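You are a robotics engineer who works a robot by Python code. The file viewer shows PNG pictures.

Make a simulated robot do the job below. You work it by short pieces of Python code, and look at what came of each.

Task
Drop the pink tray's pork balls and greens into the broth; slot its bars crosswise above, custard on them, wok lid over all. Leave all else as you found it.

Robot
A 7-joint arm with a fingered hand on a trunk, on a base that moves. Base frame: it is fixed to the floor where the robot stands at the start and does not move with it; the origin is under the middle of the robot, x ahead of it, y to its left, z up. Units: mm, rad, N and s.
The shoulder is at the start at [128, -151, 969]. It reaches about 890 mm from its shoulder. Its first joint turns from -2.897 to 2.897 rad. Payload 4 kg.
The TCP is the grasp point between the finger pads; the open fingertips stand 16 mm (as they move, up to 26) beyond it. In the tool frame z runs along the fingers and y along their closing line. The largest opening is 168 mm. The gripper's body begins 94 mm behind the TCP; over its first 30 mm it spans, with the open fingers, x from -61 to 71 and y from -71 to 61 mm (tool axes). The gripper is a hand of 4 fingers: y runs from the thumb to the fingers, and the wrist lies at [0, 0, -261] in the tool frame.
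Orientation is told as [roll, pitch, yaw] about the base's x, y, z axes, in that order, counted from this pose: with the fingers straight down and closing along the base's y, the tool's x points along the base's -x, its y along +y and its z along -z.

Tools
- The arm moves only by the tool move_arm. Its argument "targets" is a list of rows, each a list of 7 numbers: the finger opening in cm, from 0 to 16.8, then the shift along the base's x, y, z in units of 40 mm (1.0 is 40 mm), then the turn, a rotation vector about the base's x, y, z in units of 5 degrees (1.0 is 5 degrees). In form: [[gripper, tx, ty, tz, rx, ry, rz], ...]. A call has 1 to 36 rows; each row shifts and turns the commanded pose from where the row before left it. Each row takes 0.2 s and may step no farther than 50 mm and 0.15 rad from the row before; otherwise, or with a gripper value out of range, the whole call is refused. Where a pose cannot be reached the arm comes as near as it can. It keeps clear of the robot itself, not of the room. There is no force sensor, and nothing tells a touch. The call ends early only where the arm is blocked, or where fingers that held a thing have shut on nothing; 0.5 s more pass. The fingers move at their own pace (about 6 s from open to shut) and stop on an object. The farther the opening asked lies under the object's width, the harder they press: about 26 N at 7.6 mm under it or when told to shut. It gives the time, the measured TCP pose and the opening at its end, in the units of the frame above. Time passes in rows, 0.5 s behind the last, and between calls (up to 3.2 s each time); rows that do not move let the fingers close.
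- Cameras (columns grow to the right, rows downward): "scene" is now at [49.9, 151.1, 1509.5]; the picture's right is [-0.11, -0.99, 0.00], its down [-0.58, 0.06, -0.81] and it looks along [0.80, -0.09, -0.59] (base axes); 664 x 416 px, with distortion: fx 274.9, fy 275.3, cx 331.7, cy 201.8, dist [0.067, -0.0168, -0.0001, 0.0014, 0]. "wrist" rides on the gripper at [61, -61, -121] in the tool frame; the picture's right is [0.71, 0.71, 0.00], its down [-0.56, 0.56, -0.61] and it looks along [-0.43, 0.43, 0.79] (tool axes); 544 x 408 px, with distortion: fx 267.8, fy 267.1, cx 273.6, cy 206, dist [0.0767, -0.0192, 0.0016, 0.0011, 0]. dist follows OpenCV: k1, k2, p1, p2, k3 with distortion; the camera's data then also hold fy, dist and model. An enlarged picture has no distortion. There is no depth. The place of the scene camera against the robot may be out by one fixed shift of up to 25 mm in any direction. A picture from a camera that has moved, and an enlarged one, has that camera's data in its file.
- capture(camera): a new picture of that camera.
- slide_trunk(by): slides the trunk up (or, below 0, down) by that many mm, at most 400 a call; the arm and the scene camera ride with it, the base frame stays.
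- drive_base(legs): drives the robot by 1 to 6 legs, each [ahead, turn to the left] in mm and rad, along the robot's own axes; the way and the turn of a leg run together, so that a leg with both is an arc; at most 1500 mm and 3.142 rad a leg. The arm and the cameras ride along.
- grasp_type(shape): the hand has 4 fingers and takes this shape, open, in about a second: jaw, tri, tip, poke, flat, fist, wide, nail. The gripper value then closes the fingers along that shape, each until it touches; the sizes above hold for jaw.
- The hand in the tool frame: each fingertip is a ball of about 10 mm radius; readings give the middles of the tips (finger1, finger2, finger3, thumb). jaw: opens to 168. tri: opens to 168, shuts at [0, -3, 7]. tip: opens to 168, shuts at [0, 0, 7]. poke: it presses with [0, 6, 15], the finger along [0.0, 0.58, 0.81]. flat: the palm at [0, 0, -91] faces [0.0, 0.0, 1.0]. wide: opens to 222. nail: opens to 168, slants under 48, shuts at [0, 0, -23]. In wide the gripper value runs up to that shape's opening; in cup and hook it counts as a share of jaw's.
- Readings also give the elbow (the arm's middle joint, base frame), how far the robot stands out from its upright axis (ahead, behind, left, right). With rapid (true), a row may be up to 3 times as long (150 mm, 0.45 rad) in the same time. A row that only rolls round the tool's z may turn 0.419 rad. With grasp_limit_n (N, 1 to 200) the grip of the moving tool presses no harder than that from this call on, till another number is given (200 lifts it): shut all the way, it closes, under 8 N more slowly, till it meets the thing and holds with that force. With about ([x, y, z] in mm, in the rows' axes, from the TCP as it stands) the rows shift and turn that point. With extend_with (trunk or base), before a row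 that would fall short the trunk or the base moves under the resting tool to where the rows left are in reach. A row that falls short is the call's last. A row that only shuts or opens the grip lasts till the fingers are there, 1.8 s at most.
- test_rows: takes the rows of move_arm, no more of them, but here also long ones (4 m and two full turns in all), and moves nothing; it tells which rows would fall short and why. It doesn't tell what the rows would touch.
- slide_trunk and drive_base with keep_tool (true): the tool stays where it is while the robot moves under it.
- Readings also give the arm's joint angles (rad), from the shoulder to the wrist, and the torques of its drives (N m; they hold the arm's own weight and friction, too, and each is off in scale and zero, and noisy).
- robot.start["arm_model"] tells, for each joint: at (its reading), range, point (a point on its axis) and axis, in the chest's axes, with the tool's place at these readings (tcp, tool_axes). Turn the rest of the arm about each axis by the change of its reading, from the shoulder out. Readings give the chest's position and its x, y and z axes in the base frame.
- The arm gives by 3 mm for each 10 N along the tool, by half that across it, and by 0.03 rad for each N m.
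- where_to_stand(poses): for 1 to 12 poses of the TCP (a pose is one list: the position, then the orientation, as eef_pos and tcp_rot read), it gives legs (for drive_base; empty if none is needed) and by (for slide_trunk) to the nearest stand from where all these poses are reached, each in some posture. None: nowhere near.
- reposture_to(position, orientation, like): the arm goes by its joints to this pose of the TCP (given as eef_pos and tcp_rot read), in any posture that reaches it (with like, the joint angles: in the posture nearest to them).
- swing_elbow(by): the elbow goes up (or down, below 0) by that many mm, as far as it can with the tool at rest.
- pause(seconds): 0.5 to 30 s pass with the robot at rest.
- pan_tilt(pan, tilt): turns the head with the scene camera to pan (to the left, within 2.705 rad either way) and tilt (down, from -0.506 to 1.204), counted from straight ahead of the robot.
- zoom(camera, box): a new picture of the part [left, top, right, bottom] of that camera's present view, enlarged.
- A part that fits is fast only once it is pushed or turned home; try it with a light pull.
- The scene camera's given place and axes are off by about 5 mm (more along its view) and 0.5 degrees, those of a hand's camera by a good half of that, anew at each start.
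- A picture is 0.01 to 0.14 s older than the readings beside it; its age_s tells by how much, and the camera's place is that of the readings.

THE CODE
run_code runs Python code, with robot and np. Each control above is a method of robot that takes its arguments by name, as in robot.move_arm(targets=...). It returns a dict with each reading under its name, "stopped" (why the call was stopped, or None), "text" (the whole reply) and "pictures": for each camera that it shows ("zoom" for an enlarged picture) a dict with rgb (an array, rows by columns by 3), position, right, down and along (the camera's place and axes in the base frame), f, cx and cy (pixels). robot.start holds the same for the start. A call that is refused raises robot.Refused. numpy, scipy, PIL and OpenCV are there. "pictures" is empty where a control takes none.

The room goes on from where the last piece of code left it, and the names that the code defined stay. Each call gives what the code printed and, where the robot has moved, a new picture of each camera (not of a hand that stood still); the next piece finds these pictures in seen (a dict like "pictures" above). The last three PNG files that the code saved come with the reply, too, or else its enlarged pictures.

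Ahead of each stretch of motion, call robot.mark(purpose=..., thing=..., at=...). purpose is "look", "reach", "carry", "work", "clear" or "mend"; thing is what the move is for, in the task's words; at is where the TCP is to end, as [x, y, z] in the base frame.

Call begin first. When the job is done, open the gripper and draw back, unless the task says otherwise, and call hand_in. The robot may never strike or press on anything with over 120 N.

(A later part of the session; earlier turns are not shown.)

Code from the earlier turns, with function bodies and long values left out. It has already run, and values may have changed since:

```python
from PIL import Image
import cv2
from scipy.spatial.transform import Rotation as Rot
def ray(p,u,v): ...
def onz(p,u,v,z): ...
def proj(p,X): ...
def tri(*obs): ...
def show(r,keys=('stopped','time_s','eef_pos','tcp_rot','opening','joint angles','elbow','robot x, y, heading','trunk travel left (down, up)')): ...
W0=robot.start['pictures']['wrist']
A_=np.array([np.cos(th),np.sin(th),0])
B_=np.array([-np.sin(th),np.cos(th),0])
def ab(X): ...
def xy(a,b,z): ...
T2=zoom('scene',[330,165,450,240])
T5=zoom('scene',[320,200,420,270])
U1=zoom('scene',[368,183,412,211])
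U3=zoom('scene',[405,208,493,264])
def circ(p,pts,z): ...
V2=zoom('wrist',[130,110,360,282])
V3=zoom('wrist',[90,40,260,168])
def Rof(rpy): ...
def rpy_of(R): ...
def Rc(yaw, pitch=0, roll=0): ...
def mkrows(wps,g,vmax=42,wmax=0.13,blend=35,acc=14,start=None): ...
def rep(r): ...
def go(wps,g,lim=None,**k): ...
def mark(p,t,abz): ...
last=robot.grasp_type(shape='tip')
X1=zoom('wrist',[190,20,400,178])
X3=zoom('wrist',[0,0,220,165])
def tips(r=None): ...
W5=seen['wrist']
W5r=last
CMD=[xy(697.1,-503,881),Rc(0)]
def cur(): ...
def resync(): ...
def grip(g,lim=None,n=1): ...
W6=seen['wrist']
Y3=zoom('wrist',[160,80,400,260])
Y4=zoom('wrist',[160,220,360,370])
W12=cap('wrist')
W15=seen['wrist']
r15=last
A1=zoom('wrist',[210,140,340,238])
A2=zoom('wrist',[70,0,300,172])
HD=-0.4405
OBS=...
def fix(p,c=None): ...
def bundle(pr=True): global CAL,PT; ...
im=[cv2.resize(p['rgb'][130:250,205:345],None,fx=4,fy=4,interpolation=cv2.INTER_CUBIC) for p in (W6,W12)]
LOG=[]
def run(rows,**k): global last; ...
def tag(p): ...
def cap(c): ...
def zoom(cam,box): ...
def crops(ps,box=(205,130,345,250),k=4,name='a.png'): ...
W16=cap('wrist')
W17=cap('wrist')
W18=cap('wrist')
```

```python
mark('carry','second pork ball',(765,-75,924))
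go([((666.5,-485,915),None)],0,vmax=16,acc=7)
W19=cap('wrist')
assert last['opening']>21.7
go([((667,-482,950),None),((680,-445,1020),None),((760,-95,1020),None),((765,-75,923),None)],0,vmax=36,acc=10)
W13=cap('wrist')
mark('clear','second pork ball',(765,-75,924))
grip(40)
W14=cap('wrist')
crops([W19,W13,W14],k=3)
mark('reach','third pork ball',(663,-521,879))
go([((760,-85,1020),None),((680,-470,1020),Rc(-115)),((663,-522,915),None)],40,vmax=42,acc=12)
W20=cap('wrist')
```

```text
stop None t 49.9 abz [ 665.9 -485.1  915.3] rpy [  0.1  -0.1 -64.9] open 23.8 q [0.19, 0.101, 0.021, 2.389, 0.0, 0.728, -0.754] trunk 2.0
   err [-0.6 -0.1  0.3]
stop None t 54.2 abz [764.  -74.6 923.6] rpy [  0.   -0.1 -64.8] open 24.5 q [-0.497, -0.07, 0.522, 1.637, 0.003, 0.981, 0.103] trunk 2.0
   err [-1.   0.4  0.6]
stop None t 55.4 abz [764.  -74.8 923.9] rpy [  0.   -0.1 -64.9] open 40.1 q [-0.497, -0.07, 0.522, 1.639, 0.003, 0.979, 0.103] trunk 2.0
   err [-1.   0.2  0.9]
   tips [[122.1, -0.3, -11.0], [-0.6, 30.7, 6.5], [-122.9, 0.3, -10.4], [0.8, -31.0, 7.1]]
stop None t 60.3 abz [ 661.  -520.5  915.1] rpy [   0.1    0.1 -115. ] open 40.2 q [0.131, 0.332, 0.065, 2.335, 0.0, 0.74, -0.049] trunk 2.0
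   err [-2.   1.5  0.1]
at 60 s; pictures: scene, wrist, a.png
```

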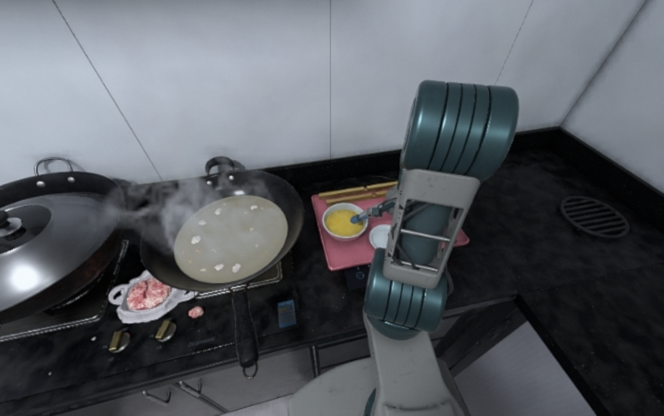

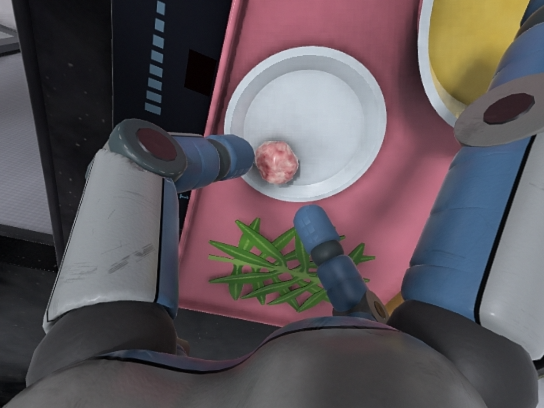

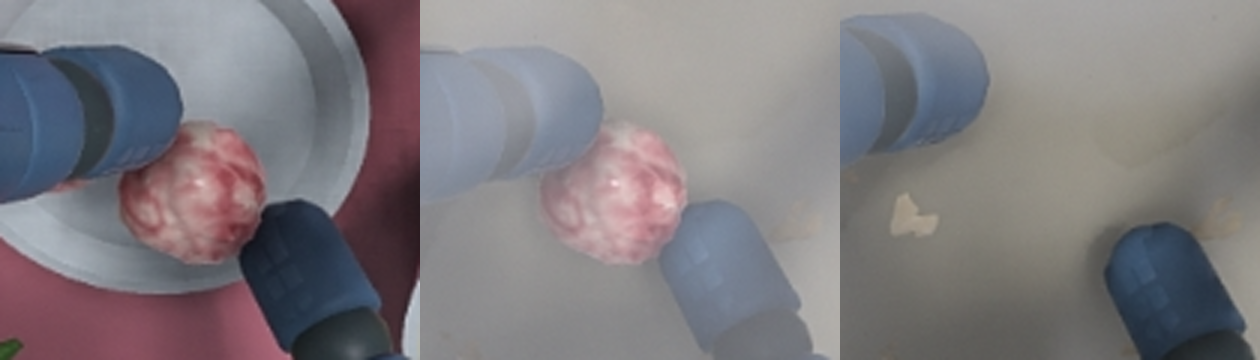

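```python
rimV2=[(236,272),(262,222),(325,205),(385,225),(414,272),(385,320),(320,338),(262,320)]
rimT5=[(141,205),(170,130),(275,88),(390,135),(437,225),(400,298),(295,334),(185,290)]
for z in (900,905,910): print('rim',z,circ(fix(T5),rimT5,z),circ(fix(V2),rimV2,z))
for z in (875,880,885,890): print('cust',z,circ(fix(T5),[(165,215),(195,155),(270,128),(365,158),(407,235),(385,292)],z),circ(fix(V2),[(252,255),(272,294),(325,314),(378,296),(398,258)],z))
print('C',ab(onz(fix(W20),277,162,875)))
print('plate',circ(fix(W20),[(224,125),(250,70),(310,45),(365,68),(386,120),(362,175),(303,202),(255,188)],871))
print('tray rim',[ab(onz(fix(W20),u,v,864)) for u,v in [(233,0),(207,120),(180,260),(178,305),(260,322)]])
print('cooker',[ab(onz(fix(W20),u,v,854)) for u,v in [(113,10),(112,100),(178,205),(188,200)]],[ab(onz(fix(W16),u,v,854)) for u,v in [(10,108),(55,155)]])
B1=zoom('scene',[310,185,420,254]);B2=zoom('wrist',[170,190,390,355])
```

```text
rim 900 (array([ 747.3, -392. ,   67.4]), np.float64(2.0)) (array([ 749.5, -390.1,   68.3]), np.float64(1.1))
rim 905 (array([ 744.1, -390.6,   66.9]), np.float64(2.0)) (array([ 746.1, -393.1,   67.4]), np.float64(1.1))
rim 910 (array([ 740.8, -389.3,   66.4]), np.float64(2.0)) (array([ 742.7, -396.1,   66.4]), np.float64(1.0))
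cust 875 (array([ 753. , -394.8,   57.2]), np.float64(0.4)) (array([ 753.3, -385.7,   58.5]), np.float64(0.9))
cust 880 (array([ 749.9, -393.5,   56.7]), np.float64(0.4)) (array([ 750.1, -388.5,   57.7]), np.float64(0.9))
cust 885 (array([ 746.7, -392.1,   56.3]), np.float64(0.4)) (array([ 746.8, -391.4,   56.9]), np.float64(0.9))
cust 890 (array([ 743.5, -390.7,   55.9]), np.float64(0.4)) (array([ 743.7, -394.3,   56.2]), np.float64(0.9))
C [ 662.4 -521.4  875. ]
plate (array([ 673.4, -501.5,   52. ]), np.float64(0.5))
tray rim [array([ 611.4, -449.3,  864. ]), array([ 610.8, -514.1,  864. ]), array([ 614.6, -659.5,  864. ]), array([ 624.3, -736.6,  864. ]), array([ 723. , -740.1,  864. ])]
cooker [array([ 551.3, -477.3,  854. ]), array([ 549.9, -527.5,  854. ]), array([ 601.4, -600.9,  854. ]), array([ 608.5, -592.5,  854. ])] [array([ 582.8, -626.9,  854. ]), array([ 616.3, -627.6,  854. ])]
at 60 s; pictures: 085_zoom.png, 086_zoom.png
```

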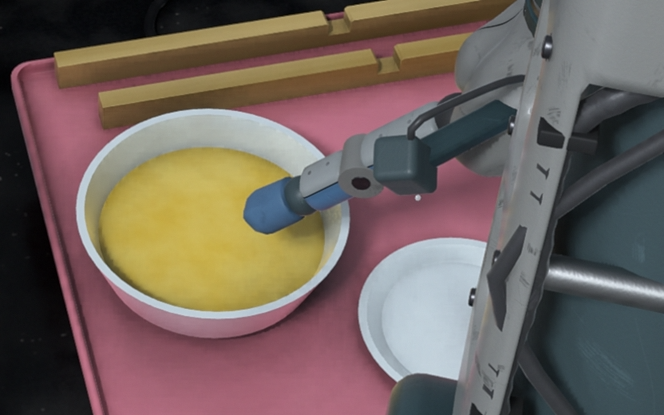

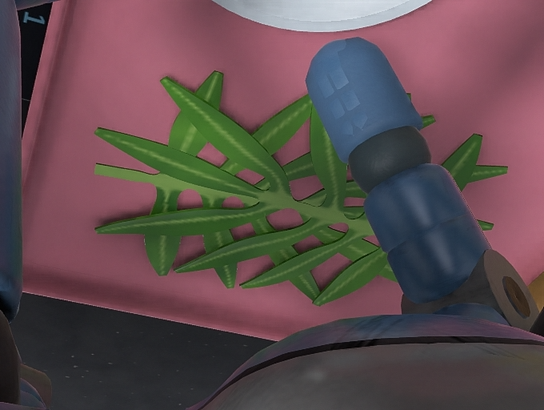

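```python
CMD[0]=CMD[0]+xy(-1.2,0.8,0.6)
go([((665,-521.5,910),Rc(-90))],34,vmax=30,acc=12)
W21=cap('wrist');print(ab(tips()[0]))
go([((665.5,-521.5,885),None),((667.5,-521.5,879),None)],34,vmax=12,acc=6,blend=3)
W22=cap('wrist');print(last['fingertips'])
grip(0,4)
W23=cap('wrist')
crops([W21,W22,W23],k=3)
B3=zoom('scene',[310,195,420,264])
```

```text
stop None t 61.7 abz [ 665.6 -521.2  911. ] rpy [  0.1   0.  -89.8] open 34.2 q [0.195, 0.223, 0.08, 2.34, 0.002, 0.719, -0.445] trunk 2.0
   err [0.6 0.3 1. ]
[ 665.  -397.8  924.6]
stop None t 63.0 abz [ 667.4 -522.6  880. ] rpy [  0.1  -0.1 -90.2] open 34.2 q [0.195, 0.222, 0.183, 2.354, 0.002, 0.602, -0.44] trunk 2.0
   err [-0.1 -1.1  1. ]
[[123.4, -0.1, -13.6], [-0.2, 26.7, 5.9], [-125.2, -0.1, -12.4], [0.3, -24.8, 5.7]]
stop None t 64.2 abz [ 666.9 -522.6  879.8] rpy [  0.1  -0.1 -90.2] open 26.1 q [0.195, 0.222, 0.182, 2.356, 0.002, 0.6, -0.44] trunk 2.0
   err [-0.6 -1.1  0.8]
   tips [[117.1, -0.6, -7.3], [0.1, 23.0, 5.9], [-116.9, -0.5, -6.7], [0.2, -21.3, 6.5]]
at 64 s; pictures: scene, wrist, a.png
```

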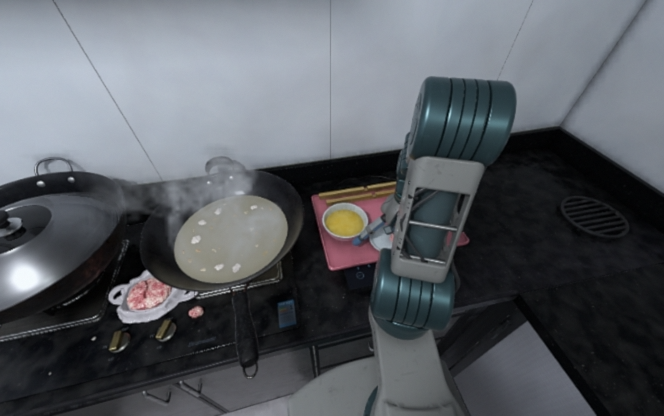

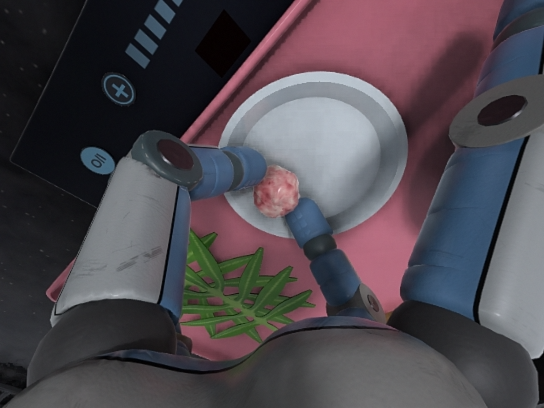

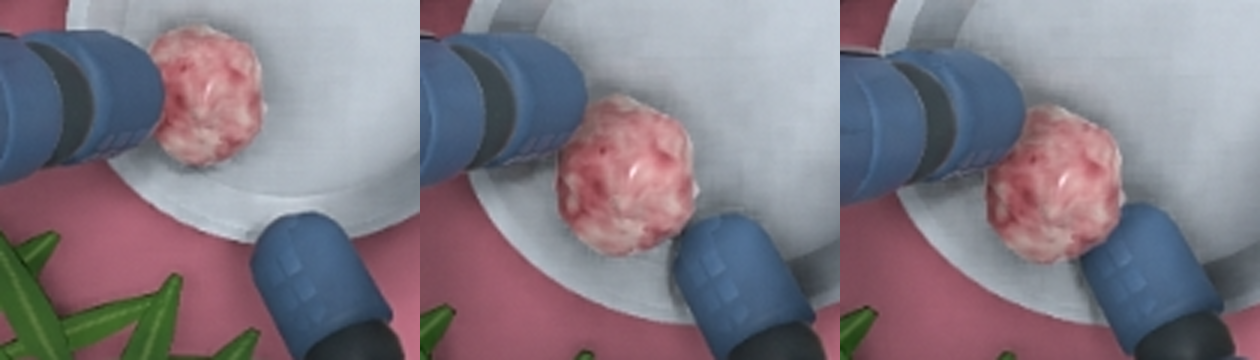

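```python
mark('carry','third pork ball',(790,-70,924))
go([((666,-523,915),None)],0,vmax=16,acc=7)
W19=cap('wrist')
assert last['opening']>22
go([((666,-520,950),None),((685,-470,1020),None),((780,-95,1020),None),((790,-70,924),None)],0,vmax=36,acc=10)
W24=cap('wrist')
mark('clear','third pork ball',(790,-70,924))
grip(40)
W25=cap('wrist')
crops([W24,W25],box=(0,0,544,408),k=1)
mark('reach','greens',(725,-640,876))
go([((782,-85,1020),None),((735,-480,1020),Rc(-55)),((725,-640,965),Rc(-45)),((725,-640,935),None)],60,vmax=42,acc=12)
W26=cap('wrist')
C1=zoom('wrist',[130,40,410,250])
```

```text
stop None t 65.5 abz [ 666.6 -524.4  915.5] rpy [  0.1  -0.1 -90.2] open 25.4 q [0.201, 0.222, 0.072, 2.327, 0.002, 0.74, -0.445] trunk 2.0
   err [ 0.6 -1.4  0.5]
stop None t 69.9 abz [790.3 -71.1 924.6] rpy [  0.1  -0.1 -90.2] open 25.3 q [-0.531, -0.005, 0.607, 1.489, 0.005, 1.044, 0.508] trunk 2.0
   err [ 0.3 -1.1  0.6]
stop None t 71.3 abz [790.1 -71.1 924.5] rpy [  0.1  -0.1 -90.2] open 40.3 q [-0.531, -0.005, 0.606, 1.492, 0.005, 1.042, 0.508] trunk 2.0
   err [ 0.1 -1.1  0.5]
   tips [[123.2, -0.2, -12.2], [0.0, 29.6, 6.9], [-122.9, -0.3, -12.5], [0.4, -29.8, 6.3]]
stop None t 76.5 abz [ 725.4 -640.1  934.2] rpy [  0.2   0.2 -45.1] open 59.9 q [0.442, 0.087, 0.361, 1.85, -0.005, 0.932, -1.333] trunk 2.0
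   err [ 0.4 -0.1 -0.8]
at 77 s; pictures: scene, wrist, a.png
```

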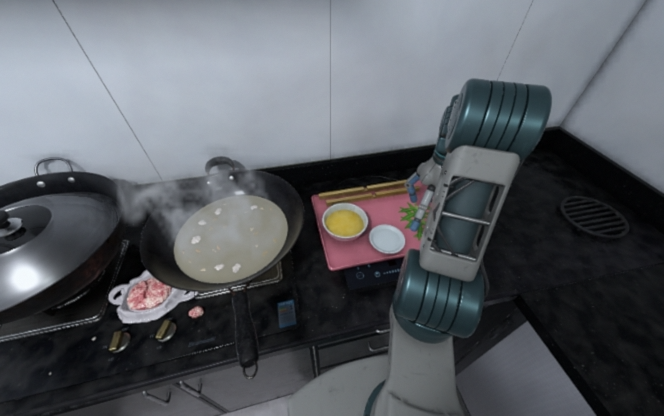

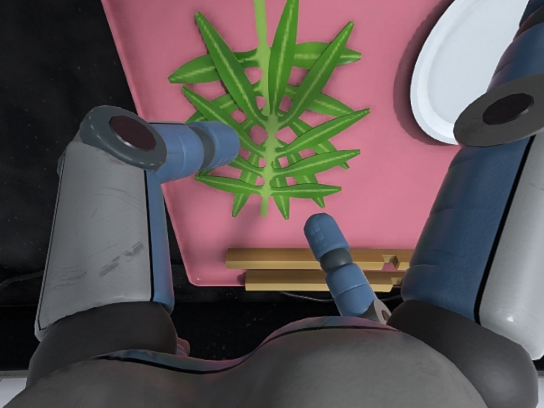

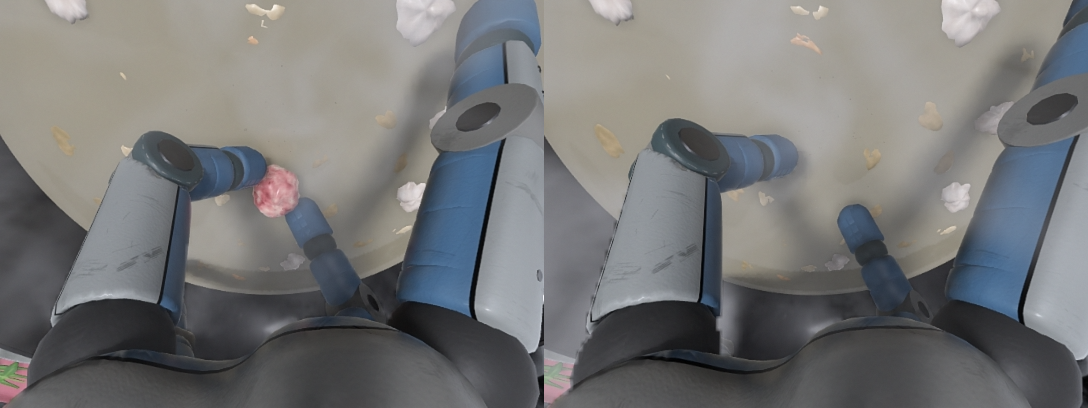

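```python
C1=zoom('wrist',[190,90,380,232]);C2=zoom('wrist',[160,0,380,165]);C3=zoom('wrist',[210,200,420,357])
```

```text
at 77 s; pictures: 105_zoom.png, 106_zoom.png, 107_zoom.png
```

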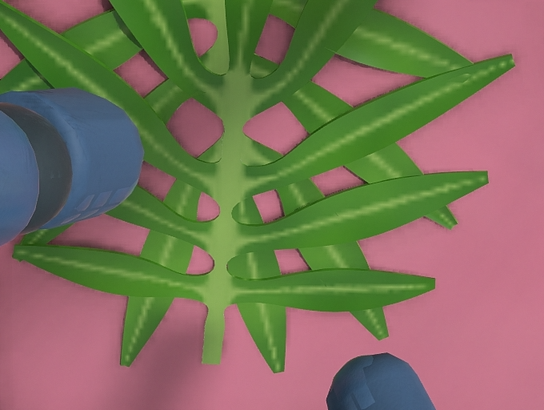

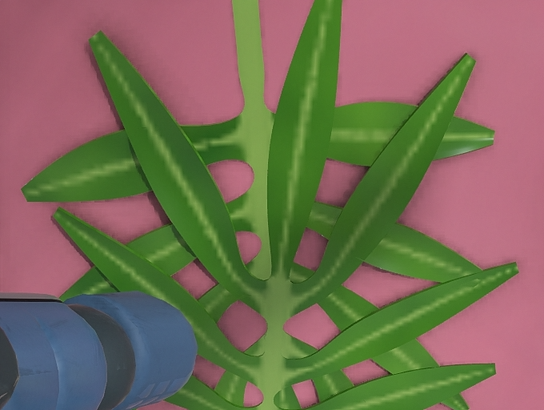

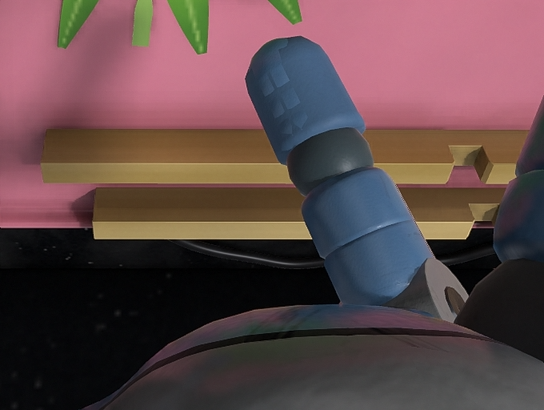

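```python
def T(*o):
    X,e=tri(*[(fix(p),u,v) for p,u,v in o]);return ab(X),e
G={'top stem end':[(C1,211,364),(X3,65,216),(U3,250,39)],
'top leaf3':[(C1,513,61),(X3,480,158),(U3,180,269),(V3,361,303)],
'top leaf4':[(C1,487,177),(X3,418,242),(U3,141,202),(V3,324,348)],
'top leaf5':[(C1,435,284),(U3,126,126),(V3,271,382),(B2,477,135)],
'top leaf2':[(C2,471,55),(U3,294,375),(V3,385,194),(B2,164,78)],
'top leafR':[(C2,94,33),(U3,526,337),(V3,207,27),(B2,95,231)],
'top leafR2':[(C2,56,211),(U3,510,241),(B2,176,270)],
'top crotch':[(C1,227,267),(X3,135,124),(U3,268,105)],
'top crotch2':[(C1,232,210),(X3,167,76)],
'top crotch3':[(C1,222,75),(V3,219,206),(U3,345,209),(B2,262,203)],
'low tipA':[(C1,279,372),(X3,140,279),(U3,195,40),(V3,156,371)],
'low tipB':[(C1,383,337),(U3,134,80),(V3,227,392)],
'low tipC':[(C1,453,226),(X3,369,263),(U3,143,167),(V3,296,359)],
'low L':[(C2,494,137),(U3,249,338),(V3,380,235),(B2,218,71)],
'low R':[(C2,24,196),(U3,535,250),(B2,163,275)],
'near FR':[(C3,41,163),(T2,626,178)],'near TR':[(C3,43,182),(T2,617,164)],'far FR':[(C3,92,221),(T2,569,137),(Y4,103,320)],'far TR':[(C3,94,239),(T2,560,124),(Y4,110,331)],
'near BR':[(C3,46,129),(T2,619,195)],
'notch':[(C3,464,155),(U1,372,336),(Y4,368,210),(B1,386,65)]}
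for k,o in G.items():print(k,T(*o))
```

```text
top stem end (array([ 801.5, -647.8,  862.8]), [0.4, 1.1, 0.7])
top leaf3 (array([ 702.6, -571.1,  863.3]), [0.2, 0.4, 0.3, 0.1])
top leaf4 (array([ 735.5, -570.5,  861.5]), [0.6, 0.2, 0.4, 0.8])
top leaf5 (array([ 769.8, -579.7,  862.6]), [0.2, 0.3, 0.9, 0.8])
top leaf2 (array([ 652.2, -593.1,  862.5]), [0.4, 0.2, 0.4, 0.1])
top leafR (array([ 647.7, -682.9,  864.9]), [0.2, 0.7, 0.6, 0.4])
top leafR2 (array([ 687.3, -699.6,  864.2]), [0.3, 0.4, 0.1])
top crotch (array([ 768.1, -643. ,  857.5]), [1.0, 1.8, 2.6])
top crotch2 (array([ 746.7, -641.1,  859.6]), [0.4, 0.4])
top crotch3 (array([ 708.4, -643.3,  865. ]), [2.6, 0.8, 4.6, 1.7])
low tipA (array([ 805.9, -625.4,  862.4]), [0.8, 0.8, 0.6, 0.5])
low tipB (array([ 791.9, -592.9,  861.3]), [0.7, 0.1, 0.8])
low tipC (array([ 750.3, -577.5,  862.6]), [0.6, 0.8, 0.6, 0.4])
low L (array([ 669.3, -583.8,  862.3]), [0.3, 0.5, 0.2, 0.6])
low R (array([ 683.5, -708.2,  862.1]), [0.4, 0.4, 0.2])
near FR (array([ 845.4, -686.2,  879.1]), [0.2, 0.2])
near TR (array([ 857.1, -686.7,  878.5]), [0.1, 0.1])
far FR (array([ 882.5, -668.9,  879.2]), [1.2, 0.1, 1.2])
far TR (array([ 892.1, -668.5,  880.6]), [0.7, 1.1, 1.1])
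near BR (array([ 845.5, -686.9,  862.8]), [1.2, 1.2])
notch (array([ 850.2, -522.2,  871.7]), [1.0, 0.2, 0.3, 0.7])
at 77 s; pictures: none, as the robot has not moved
```

```python
def ortho(p,a0,a1,b0,b1,z,k=3,grid=20):
    aa=np.arange(a1,a0,-1/k);bb=np.arange(b1,b0,-1/k)
    Ag,Bg=np.meshgrid(aa,bb,indexing='ij')
    X=Ag[...,None]*A_+Bg[...,None]*B_+[0,0,z]
    uv=proj(fix(p),X.reshape(-1,3)).reshape(*Ag.shape,2).astype(np.float32)
    im=cv2.remap(np.ascontiguousarray(p['rgb']),uv[...,0],uv[...,1],cv2.INTER_CUBIC)
    if grid:
        ov=im.copy()
        for a in range(int(np.ceil(a0/grid))*grid,int(a1),grid):
            y=int(round((a1-a)*k));cv2.line(ov,(0,y),(im.shape[1],y),(255,255,255),1);cv2.putText(ov,str(a),(2,y-2),0,0.35,(255,255,0));cv2.putText(im,str(a),(2,y-2),0,0.35,(255,255,0))
        for b in range(int(np.ceil(b0/grid))*grid,int(b1),grid):
            x=int(round((b1-b)*k));cv2.line(ov,(x,0),(x,im.shape[0]),(255,255,255),1);cv2.putText(ov,str(b),(x+2,10),0,0.35,(255,255,0));cv2.putText(im,str(b),(x+2,10),0,0.35,(255,255,0))
        im=cv2.addWeighted(im,.7,ov,.3,0)
    return im
Image.fromarray(np.hstack([ortho(p,630,820,-730,-550,862) for p in (W26,U3)])).save('a.png')
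```

```text
at 77 s; pictures: a.png
```

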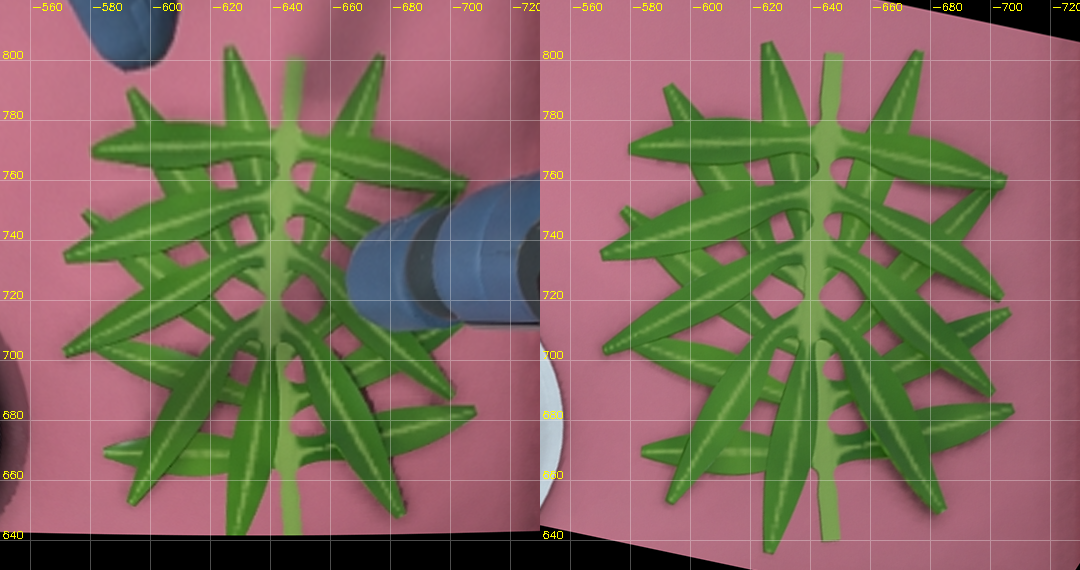

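```python
mark('reach','greens',(730.5,-641.5,876))
go([((730.5,-641,895),Rc(-29)),((730.5,-641,876),None)],52,vmax=24,acc=7,blend=10)
print(last['fingertips'],last['joint torques'],LOG[-2][1]['joint torques'])
W27=cap('wrist');C4=zoom('wrist',[180,110,380,260])
```

```text
stop None t 78.0 abz [ 731.2 -641.1  877.2] rpy [  0.2  -0.1 -28.9] open 52.4 q [0.48, 0.03, 0.497, 1.871, -0.007, 0.773, -1.595] trunk 2.0
   err [ 0.7 -0.1  1.2]
[[123.9, -0.2, -12.6], [-0.2, 35.8, 6.8], [-124.2, -0.2, -12.9], [0.8, -35.9, 7.4]] [-0.02, 0.1, -13.61, -5.19, 0.01, -0.03, 0.07] [0.18, 0.0, -12.55, -5.81, 0.1, 0.02, 0.05]
at 78 s; pictures: scene, wrist, 110_zoom.png
```

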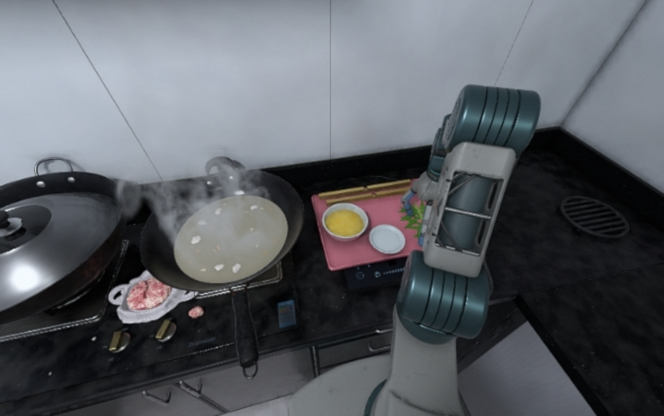

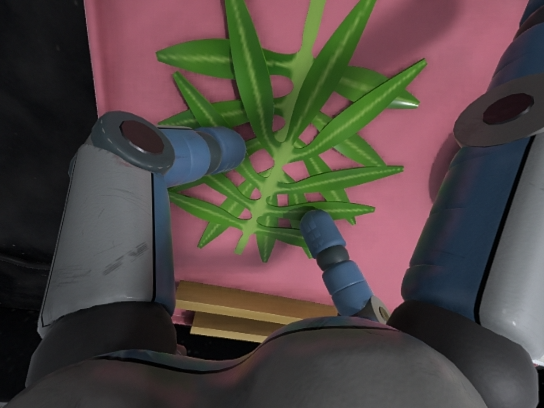

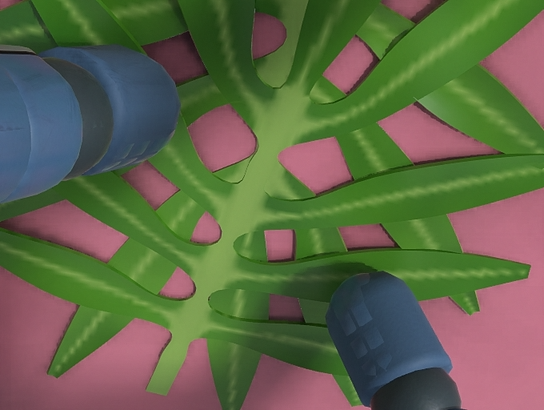

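```python
def feat(q): return [np.sin(q[2]),np.cos(q[2]),np.sin(q[2]+q[3]),np.cos(q[2]+q[3]),1]
L=[l[1] for l in LOG if l]+[robot.start,W5r,r15]
free=[x for x in L if x['eef_pos'][2]>890]
F=np.array([feat(x['joint angles']) for x in free]);TQ=np.array([x['joint torques'] for x in free])
k3=np.linalg.lstsq(F[:,[0,2,3,4]],TQ[:,2],rcond=None)[0];k4=np.linalg.lstsq(F[:,2:],TQ[:,3],rcond=None)[0]
def force(x=None):
    x=x or last;q=x['joint angles'];f=np.array(feat(q));t=x['joint torques']
    l4=286.5*np.sin(q[2]+q[3])-36*np.cos(q[2]+q[3])*-1*0+36*-np.cos(q[2]+q[3])*1;l3=l4+264.8*np.sin(q[2]+0.136)
    return round((t[2]-f[[0,2,3,4]]@k3)/l3*1000,1),round((t[3]-f[2:]@k4)/l4*1000,1)
print(k3,k4)
for x in L:print(x['time_s'],ab(x['eef_pos']),x['joint torques'],force(x))
```

```text
[-12.47846114  -7.85189817   2.15959939  -0.41570731] [-7.95538506  1.68830407  1.39146508]
46.3 [ 665.  -484.3  906.4] [0.37, 0.04, -7.28, -4.78, 0.03, 0.03, 0.0] (np.float64(1.4), np.float64(1.0))
47.2 [ 665.1 -485.   879.4] [0.0, -0.17, -7.3, -3.86, 0.02, -0.08, 0.05] (np.float64(3.7), np.float64(3.0))
48.6 [ 665.  -484.9  879.2] [0.42, 0.13, -8.0, -4.05, -0.08, 0.07, 0.01] (np.float64(0.9), np.float64(2.0))
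49.9 [ 665.9 -485.1  915.3] [-0.27, -0.03, -7.84, -4.98, -0.04, 0.18, 0.05] (np.float64(-1.2), np.float64(0.9))
54.2 [764.  -74.6 923.6] [0.58, 0.09, -14.53, -5.91, -0.09, 0.02, 0.02] (np.float64(-0.4), np.float64(1.0))
55.4 [764.  -74.8 923.9] [0.35, 0.09, -14.18, -6.23, -0.01, 0.08, 0.02] (np.float64(0.4), np.float64(-0.3))
60.3 [ 661.  -520.5  915.1] [0.09, 0.28, -8.2, -5.1, 0.08, 0.01, 0.01] (np.float64(-0.3), np.float64(0.6))
61.7 [ 665.6 -521.2  911. ] [0.44, 0.13, -8.41, -5.43, -0.07, 0.18, 0.07] (np.float64(-0.7), np.float64(-1.4))
63.0 [ 667.4 -522.6  880. ] [0.13, 0.31, -8.16, -3.74, 0.14, 0.08, 0.04] (np.float64(2.8), np.float64(4.1))
64.2 [ 666.9 -522.6  879.8] [0.33, -0.06, -8.47, -4.4, 0.03, 0.17, 0.01] (np.float64(1.6), np.float64(0.6))
65.5 [ 666.6 -524.4  915.5] [0.57, -0.02, -8.02, -5.58, 0.03, 0.08, 0.03] (np.float64(0.7), np.float64(-1.6))
69.9 [790.3 -71.1 924.6] [-0.07, -0.02, -15.5, -6.25, -0.1, 0.02, 0.07] (np.float64(-0.2), np.float64(0.3))
71.3 [790.1 -71.1 924.5] [0.32, 0.11, -15.23, -6.42, -0.02, 0.06, 0.02] (np.float64(0.4), np.float64(-0.3))
76.5 [ 725.4 -640.1  934.2] [0.18, 0.0, -12.55, -5.81, 0.1, 0.02, 0.05] (np.float64(-0.4), np.float64(0.7))
78.0 [ 731.2 -641.1  877.2] [-0.02, 0.1, -13.61, -5.19, 0.01, -0.03, 0.07] (np.float64(-0.6), np.float64(0.8))
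0.0 [ 414.3  -10.3 1087.3] [0.29, 0.11, -5.45, -6.55, 0.01, 0.08, 0.02] (np.float64(-0.1), np.float64(0.0))
25.6 [ 697.1 -503.5  881.1] [0.31, 0.04, -9.42, -4.57, 0.08, -0.05, 0.01] (np.float64(1.2), np.float64(0.7))
44.0 [ 675.6 -454.   997.7] [0.35, 0.09, -6.24, -6.63, -0.1, 0.19, 0.06] (np.float64(0.3), np.float64(-1.0))
at 78 s; pictures: none, as the robot has not moved
```

```python
go([((730.5,-641,873.5),None)],52,vmax=5,acc=5)
print(last['fingertips'],force())
W27=cap('wrist')
if np.mean(force())>1.5:
    grip(0,10,n=2);print(force())
    W28=cap('wrist');C4=zoom('wrist',[180,110,380,260])
```

```text
stop None t 78.5 abz [ 731.7 -641.1  874.5] rpy [  0.2  -0.1 -28.9] open 52.4 q [0.48, 0.03, 0.503, 1.873, -0.007, 0.766, -1.595] trunk 2.0
   err [ 1.2 -0.1  1. ]
[[123.9, -0.2, -12.6], [-0.2, 35.8, 6.8], [-124.2, -0.2, -12.9], [0.0, -35.0, 5.6]] (np.float64(2.0), np.float64(2.8))
stop None t 82.0 abz [ 733.5 -639.5  874.8] rpy [  0.5  -0.1 -28.9] open 0.0 q [0.478, 0.03, 0.501, 1.873, -0.009, 0.766, -1.593] trunk 2.0
   err [3.  1.5 1.3]
   tips [[110.9, 0.1, -1.6], [0.7, 5.7, 7.6], [-110.1, 0.3, -1.8], [0.6, -10.6, 6.2]]
(np.float64(5.0), np.float64(4.1))
at 82 s; pictures: scene, wrist, 116_zoom.png
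```

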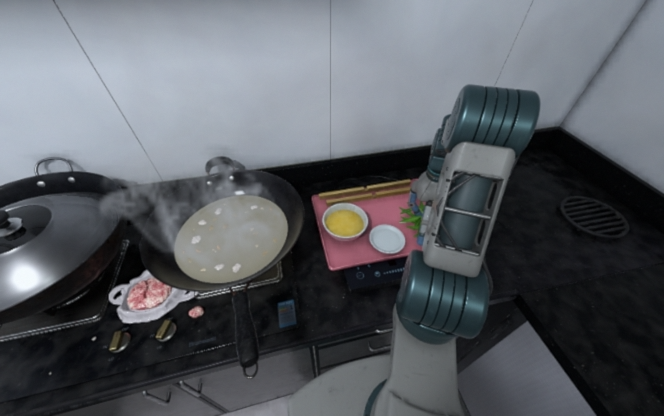

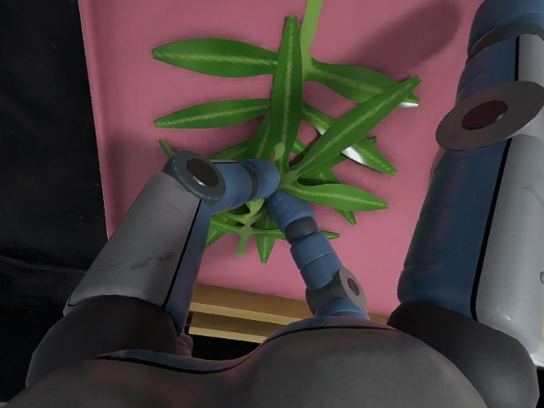

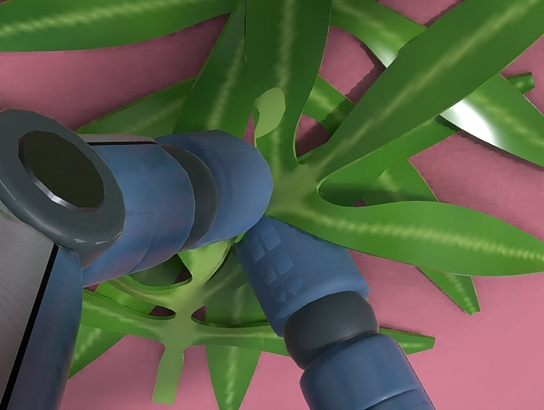

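```python
mark('carry','greens',(778,-62,935))
go([((730.5,-641,965),None)],0,vmax=18,acc=6)
W29=cap('wrist');C5=zoom('scene',[370,160,490,260])
```

```text
stop None t 84.0 abz [ 730.8 -641.4  965.9] rpy [  0.3  -0.1 -28.9] open 0.0 q [0.483, 0.026, 0.319, 1.785, -0.01, 1.035, -1.59] trunk 2.0
   err [ 0.3 -0.4  0.9]
at 85 s; pictures: scene, wrist, 120_zoom.png
```

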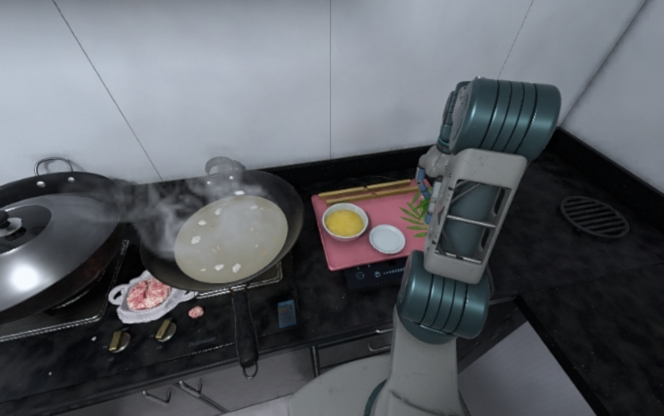

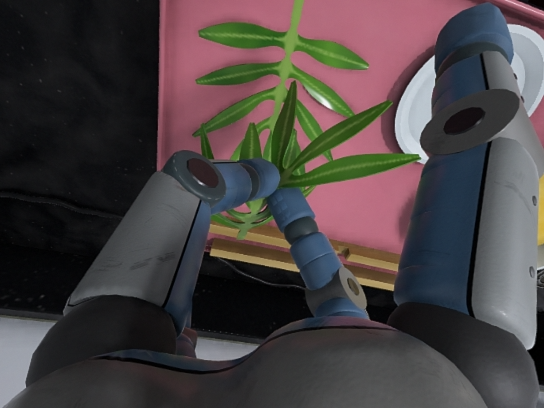

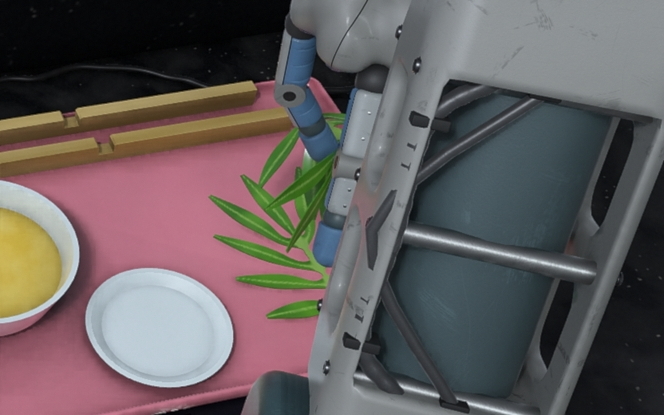

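```python
go([((735,-590,1050),None),((765,-230,1060),None),((778,-60,1045),None),((778,-58,940),None)],0,vmax=34,acc=9)
W30=cap('wrist');C6=zoom('scene',[140,160,320,300])
mark('clear','greens',(778,-58,940))
grip(52)
W31=cap('wrist');C7=zoom('scene',[140,160,320,300])
```

```text
stop None t 89.9 abz [780.  -58.6 941. ] rpy [  0.2   0.1 -28.9] open 0.0 q [-0.401, -0.213, 0.579, 1.48, -0.003, 1.079, -0.473] trunk 2.0
   err [ 2.  -0.6  1. ]
stop None t 92.5 abz [780.1 -58.6 941.3] rpy [  0.3  -0.1 -28.9] open 52.1 q [-0.4, -0.213, 0.578, 1.48, -0.003, 1.079, -0.473] trunk 2.0
   err [ 2.1 -0.6  1.3]
   tips [[124.3, -0.2, -13.0], [0.4, 34.9, 7.3], [-123.0, 0.2, -12.4], [0.2, -36.0, 6.7]]
at 94 s; pictures: scene, wrist, 124_zoom.png, 127_zoom.png
```

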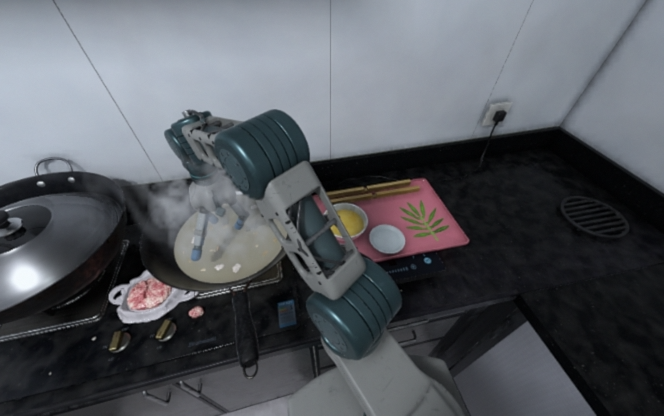

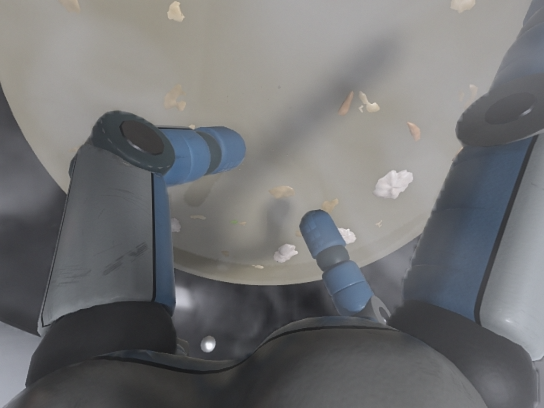

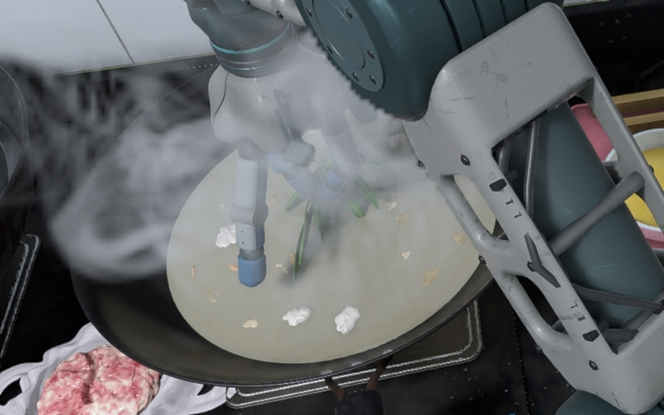

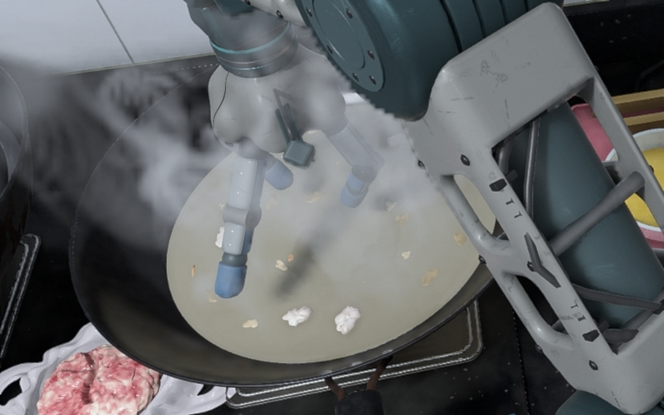

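```python
C8=zoom('scene',[375,190,475,253])
Image.fromarray(ortho(C8,630,820,-730,-550,861)).save('a.png')
```

```text
at 95 s; pictures: a.png
```

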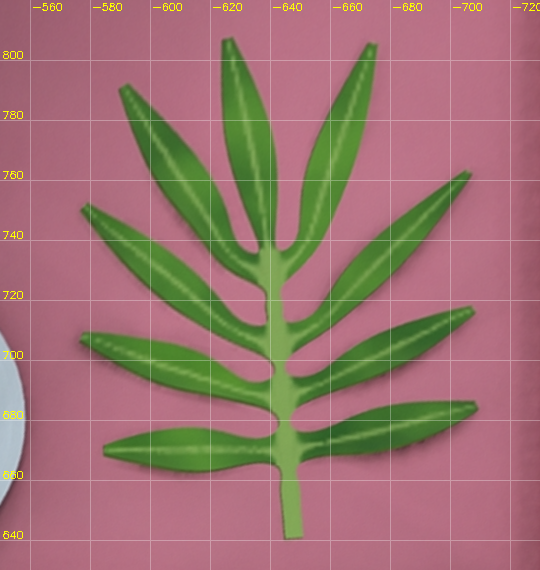

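```python
mark('reach','second sprig of greens',(712.5,-643.5,874))
go([((772,-80,1020),None),((725,-470,1015),Rc(-20)),((712.5,-643,950),None),((712.5,-643,890),None)],49,vmax=42,acc=12)
W32=cap('wrist')
go([((712.5,-643,873),None)],49,vmax=8,acc=5)
print(last['fingertips'],force())
W33=cap('wrist')
if np.mean(force())>1.2:
    grip(0,10,n=1);print(force())
    if last['opening']>1: grip(0,10)
    W34=cap('wrist');C4=zoom('wrist',[180,110,380,260])
```

```text
stop None t 99.1 abz [ 714.  -644.4  888.9] rpy [  0.    0.2 -19.9] open 50.4 q [0.543, -0.035, 0.429, 1.927, 0.0, 0.789, -1.756] trunk 2.0
   err [ 1.5 -1.4 -1.1]
stop None t 100.0 abz [ 714.2 -644.4  874.9] rpy [ -0.    0.1 -19.8] open 50.4 q [0.543, -0.037, 0.464, 1.939, 0.002, 0.74, -1.756] trunk 2.0
   err [ 1.7 -1.4  1.9]
[[124.3, -0.2, -13.0], [0.7, 33.9, 7.0], [-124.0, -0.1, -12.6], [-0.7, -33.9, 5.6]] (np.float64(6.4), np.float64(4.5))
stop stopped in row 1: the held thing left the tool; the commanded pose is now the measured one t 104.0 abz [ 712.6 -644.8  875.5] rpy [ -0.1   0.  -20.1] open 0.0 q [0.545, -0.035, 0.459, 1.939, 0.002, 0.742, -1.754] trunk 2.0
   err [ 0.1 -1.8  2.5]
Traceback (most recent call last):
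  File "code45", line 9, in <module>
    grip(0,10,n=1);print(force())
    ~~~~^^^^^^^^^^
  File "code18", line 21, in grip
    r=run([[g/10,0,0,0,0,0,0]]*n,**({} if lim is None else {'grasp_limit_n':lim}));print('   tips',r['fingertips']);return r
  File "code30", line 11, in run
    resync();LOG.append(None);raise RuntimeError('stopped')
                              ^^^^^^^^^^^^^^^^^^^^^^^^^^^^^
RuntimeError: stopped
at 104 s; pictures: scene, wrist
```

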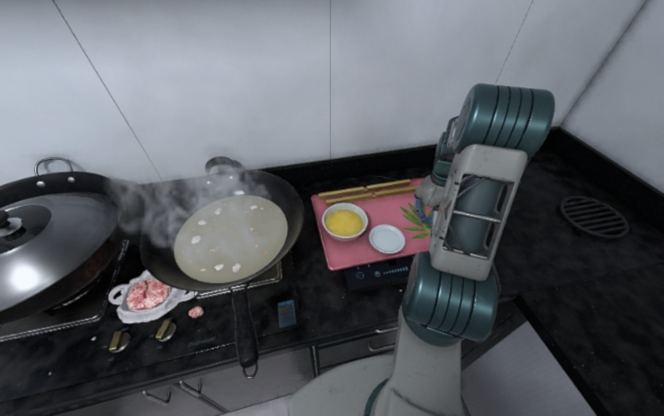

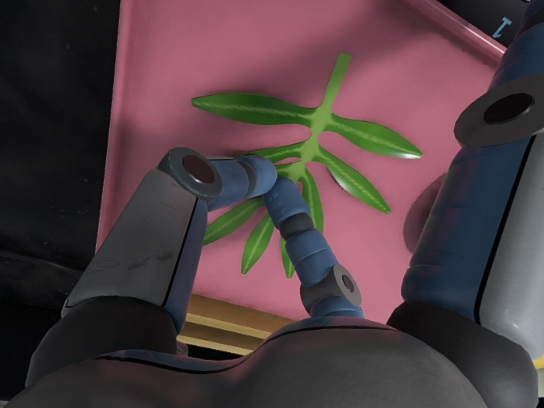

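```python
W34=cap('wrist');C4=zoom('wrist',[190,110,370,245]);print(last['fingertips'],force())
crops([W32,W33],box=(130,40,450,290),k=2)
```

```text
[[124.3, -0.5, -11.7], [-0.2, 3.0, 7.9], [-124.0, -0.1, -12.6], [-0.2, -12.5, 7.9]] (np.float64(4.9), np.float64(4.3))
at 104 s; pictures: a.png
```

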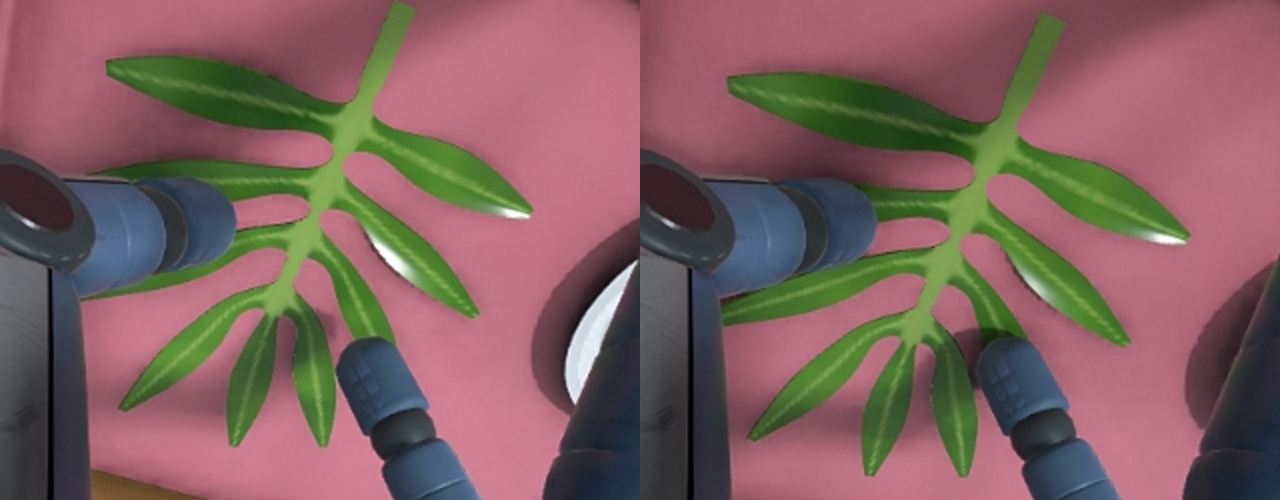

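```python
C9=zoom('scene',[385,185,465,245])
Image.fromarray(C4['rgb']).save('a.png');Image.fromarray(C9['rgb']).save('b.png')
Image.fromarray(ortho(W34,630,820,-730,-550,860)).save('c.png')
```

```text
at 104 s; pictures: a.png, b.png, c.png
```

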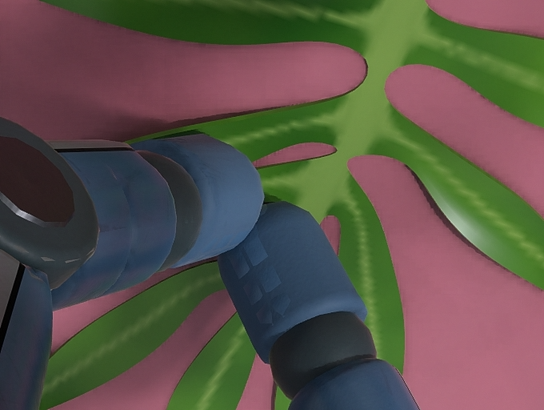

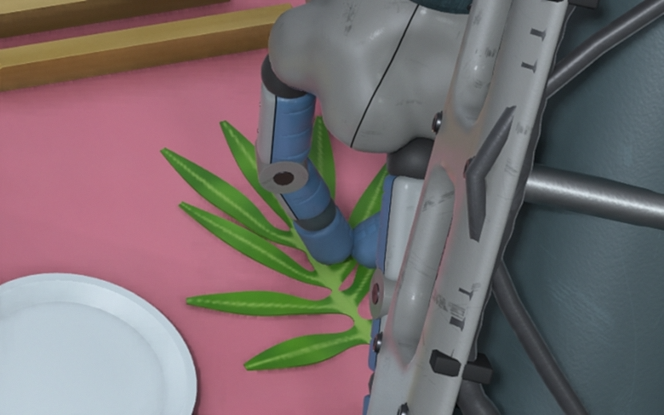

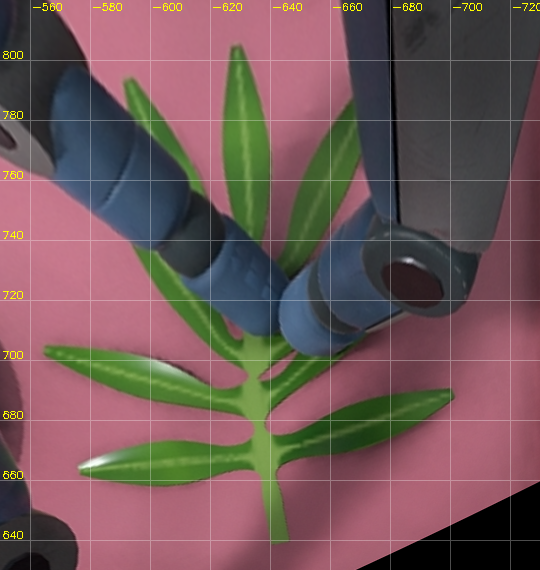

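```python
mark('mend','second sprig of greens',(711,-636,872))
go([((711,-638,887),Rc(-20,0,-1.3))],0,vmax=8,acc=6)
grip(49)
W35=cap('wrist');C9=zoom('scene',[385,185,465,245])
Image.fromarray(np.hstack([ortho(W35,630,820,-730,-550,860),ortho(C9,630,820,-730,-550,860)])).save('c.png')
```

```text
stop None t 105.2 abz [ 711.1 -635.8  886. ] rpy [ -1.   -0.2 -20.1] open 0.0 q [0.527, -0.044, 0.414, 1.97, 0.023, 0.75, -1.742] trunk 2.0
   err [ 0.1  2.2 -1. ]
stop None t 106.7 abz [ 710.9 -636.1  886. ] rpy [ -1.   -0.2 -20.1] open 46.8 q [0.527, -0.044, 0.414, 1.97, 0.023, 0.752, -1.742] trunk 2.0
   err [-0.1  1.9 -1. ]
   tips [[123.8, 0.1, -13.8], [-0.8, 33.4, 6.6], [-124.2, 0.3, -12.6], [0.2, -34.5, 7.1]]
at 107 s; pictures: scene, wrist, c.png
```

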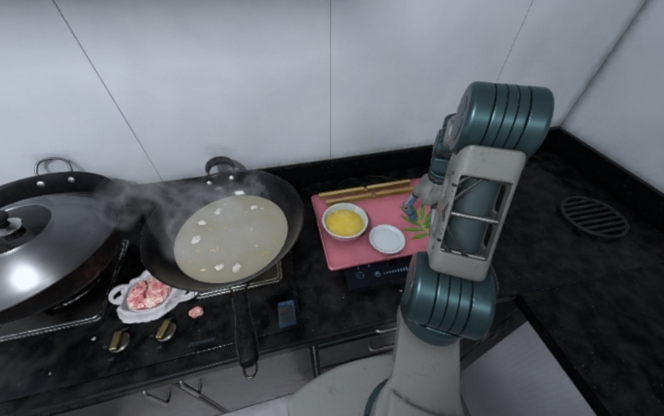

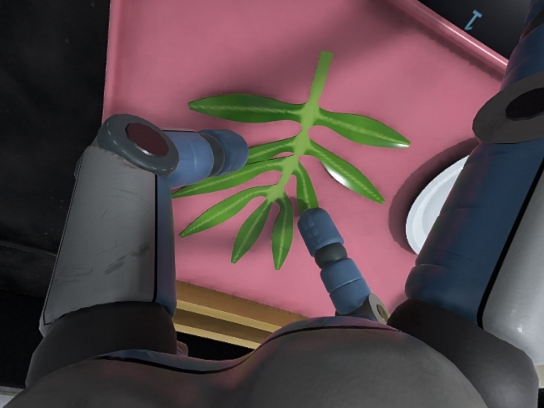

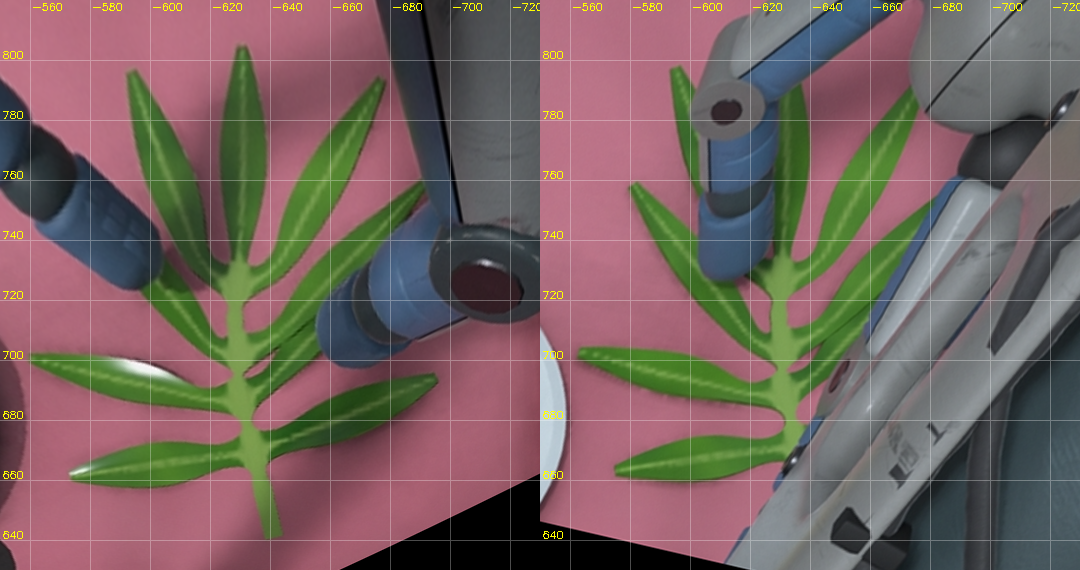

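```python
CMD[0]=CMD[0]+xy(0.1,1.5,-0.7)
mark('mend','second sprig of greens',(673.3,-633,871))
go([((673.3,-633,884),Rc(12.5,0,-1.0))],49,vmax=30,acc=12)
go([((673.3,-633,871),None)],49,vmax=7,acc=5)
print(last['fingertips'],force(),[ab(t) for t in tips()])
W36=cap('wrist')
grip(28,15);print(force())
W37=cap('wrist')
crops([W36,W37],box=(130,60,450,300),k=2)
```

```text
stop None t 108.4 abz [ 673.2 -633.3  883.1] rpy [-1.1 -0.1 12.4] open 47.0 q [0.642, -0.164, 0.319, 2.131, 0.017, 0.675, -2.302] trunk 2.0
   err [-0.1 -0.3 -0.9]
stop None t 109.5 abz [ 674.6 -632.5  874.6] rpy [-0.8 -0.2 12.5] open 50.0 q [0.642, -0.162, 0.349, 2.131, 0.01, 0.651, -2.299] trunk 2.0
   err [1.3 0.5 3.6]
[[123.8, 0.1, -13.8], [-0.3, 32.8, 6.2], [-124.2, 0.3, -12.6], [-0.5, -33.1, 6.8]] (np.float64(9.2), np.float64(6.4)) [array([ 553.6, -659.1,  888. ]), array([ 667.8, -600.5,  867.9]), array([ 795.7, -605. ,  887.6]), array([ 682.3, -664.8,  868.3])]
stop stopped in row 1: the held thing left the tool; the commanded pose is now the measured one t 110.6 abz [ 673.9 -633.9  870.5] rpy [-1.1  0.  12.7] open 30.9 q [0.641, -0.164, 0.354, 2.133, 0.017, 0.642, -2.3] trunk 2.0
   err [ 0.6 -0.9 -0.5]
Traceback (most recent call last):
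  File "code49", line 8, in <module>
    grip(28,15);print(force())
    ~~~~^^^^^^^
  File "code18", line 21, in grip
    r=run([[g/10,0,0,0,0,0,0]]*n,**({} if lim is None else {'grasp_limit_n':lim}));print('   tips',r['fingertips']);return r
  File "code30", line 11, in run
    resync();LOG.append(None);raise RuntimeError('stopped')
                              ^^^^^^^^^^^^^^^^^^^^^^^^^^^^^
RuntimeError: stopped
at 111 s; pictures: scene, wrist
```

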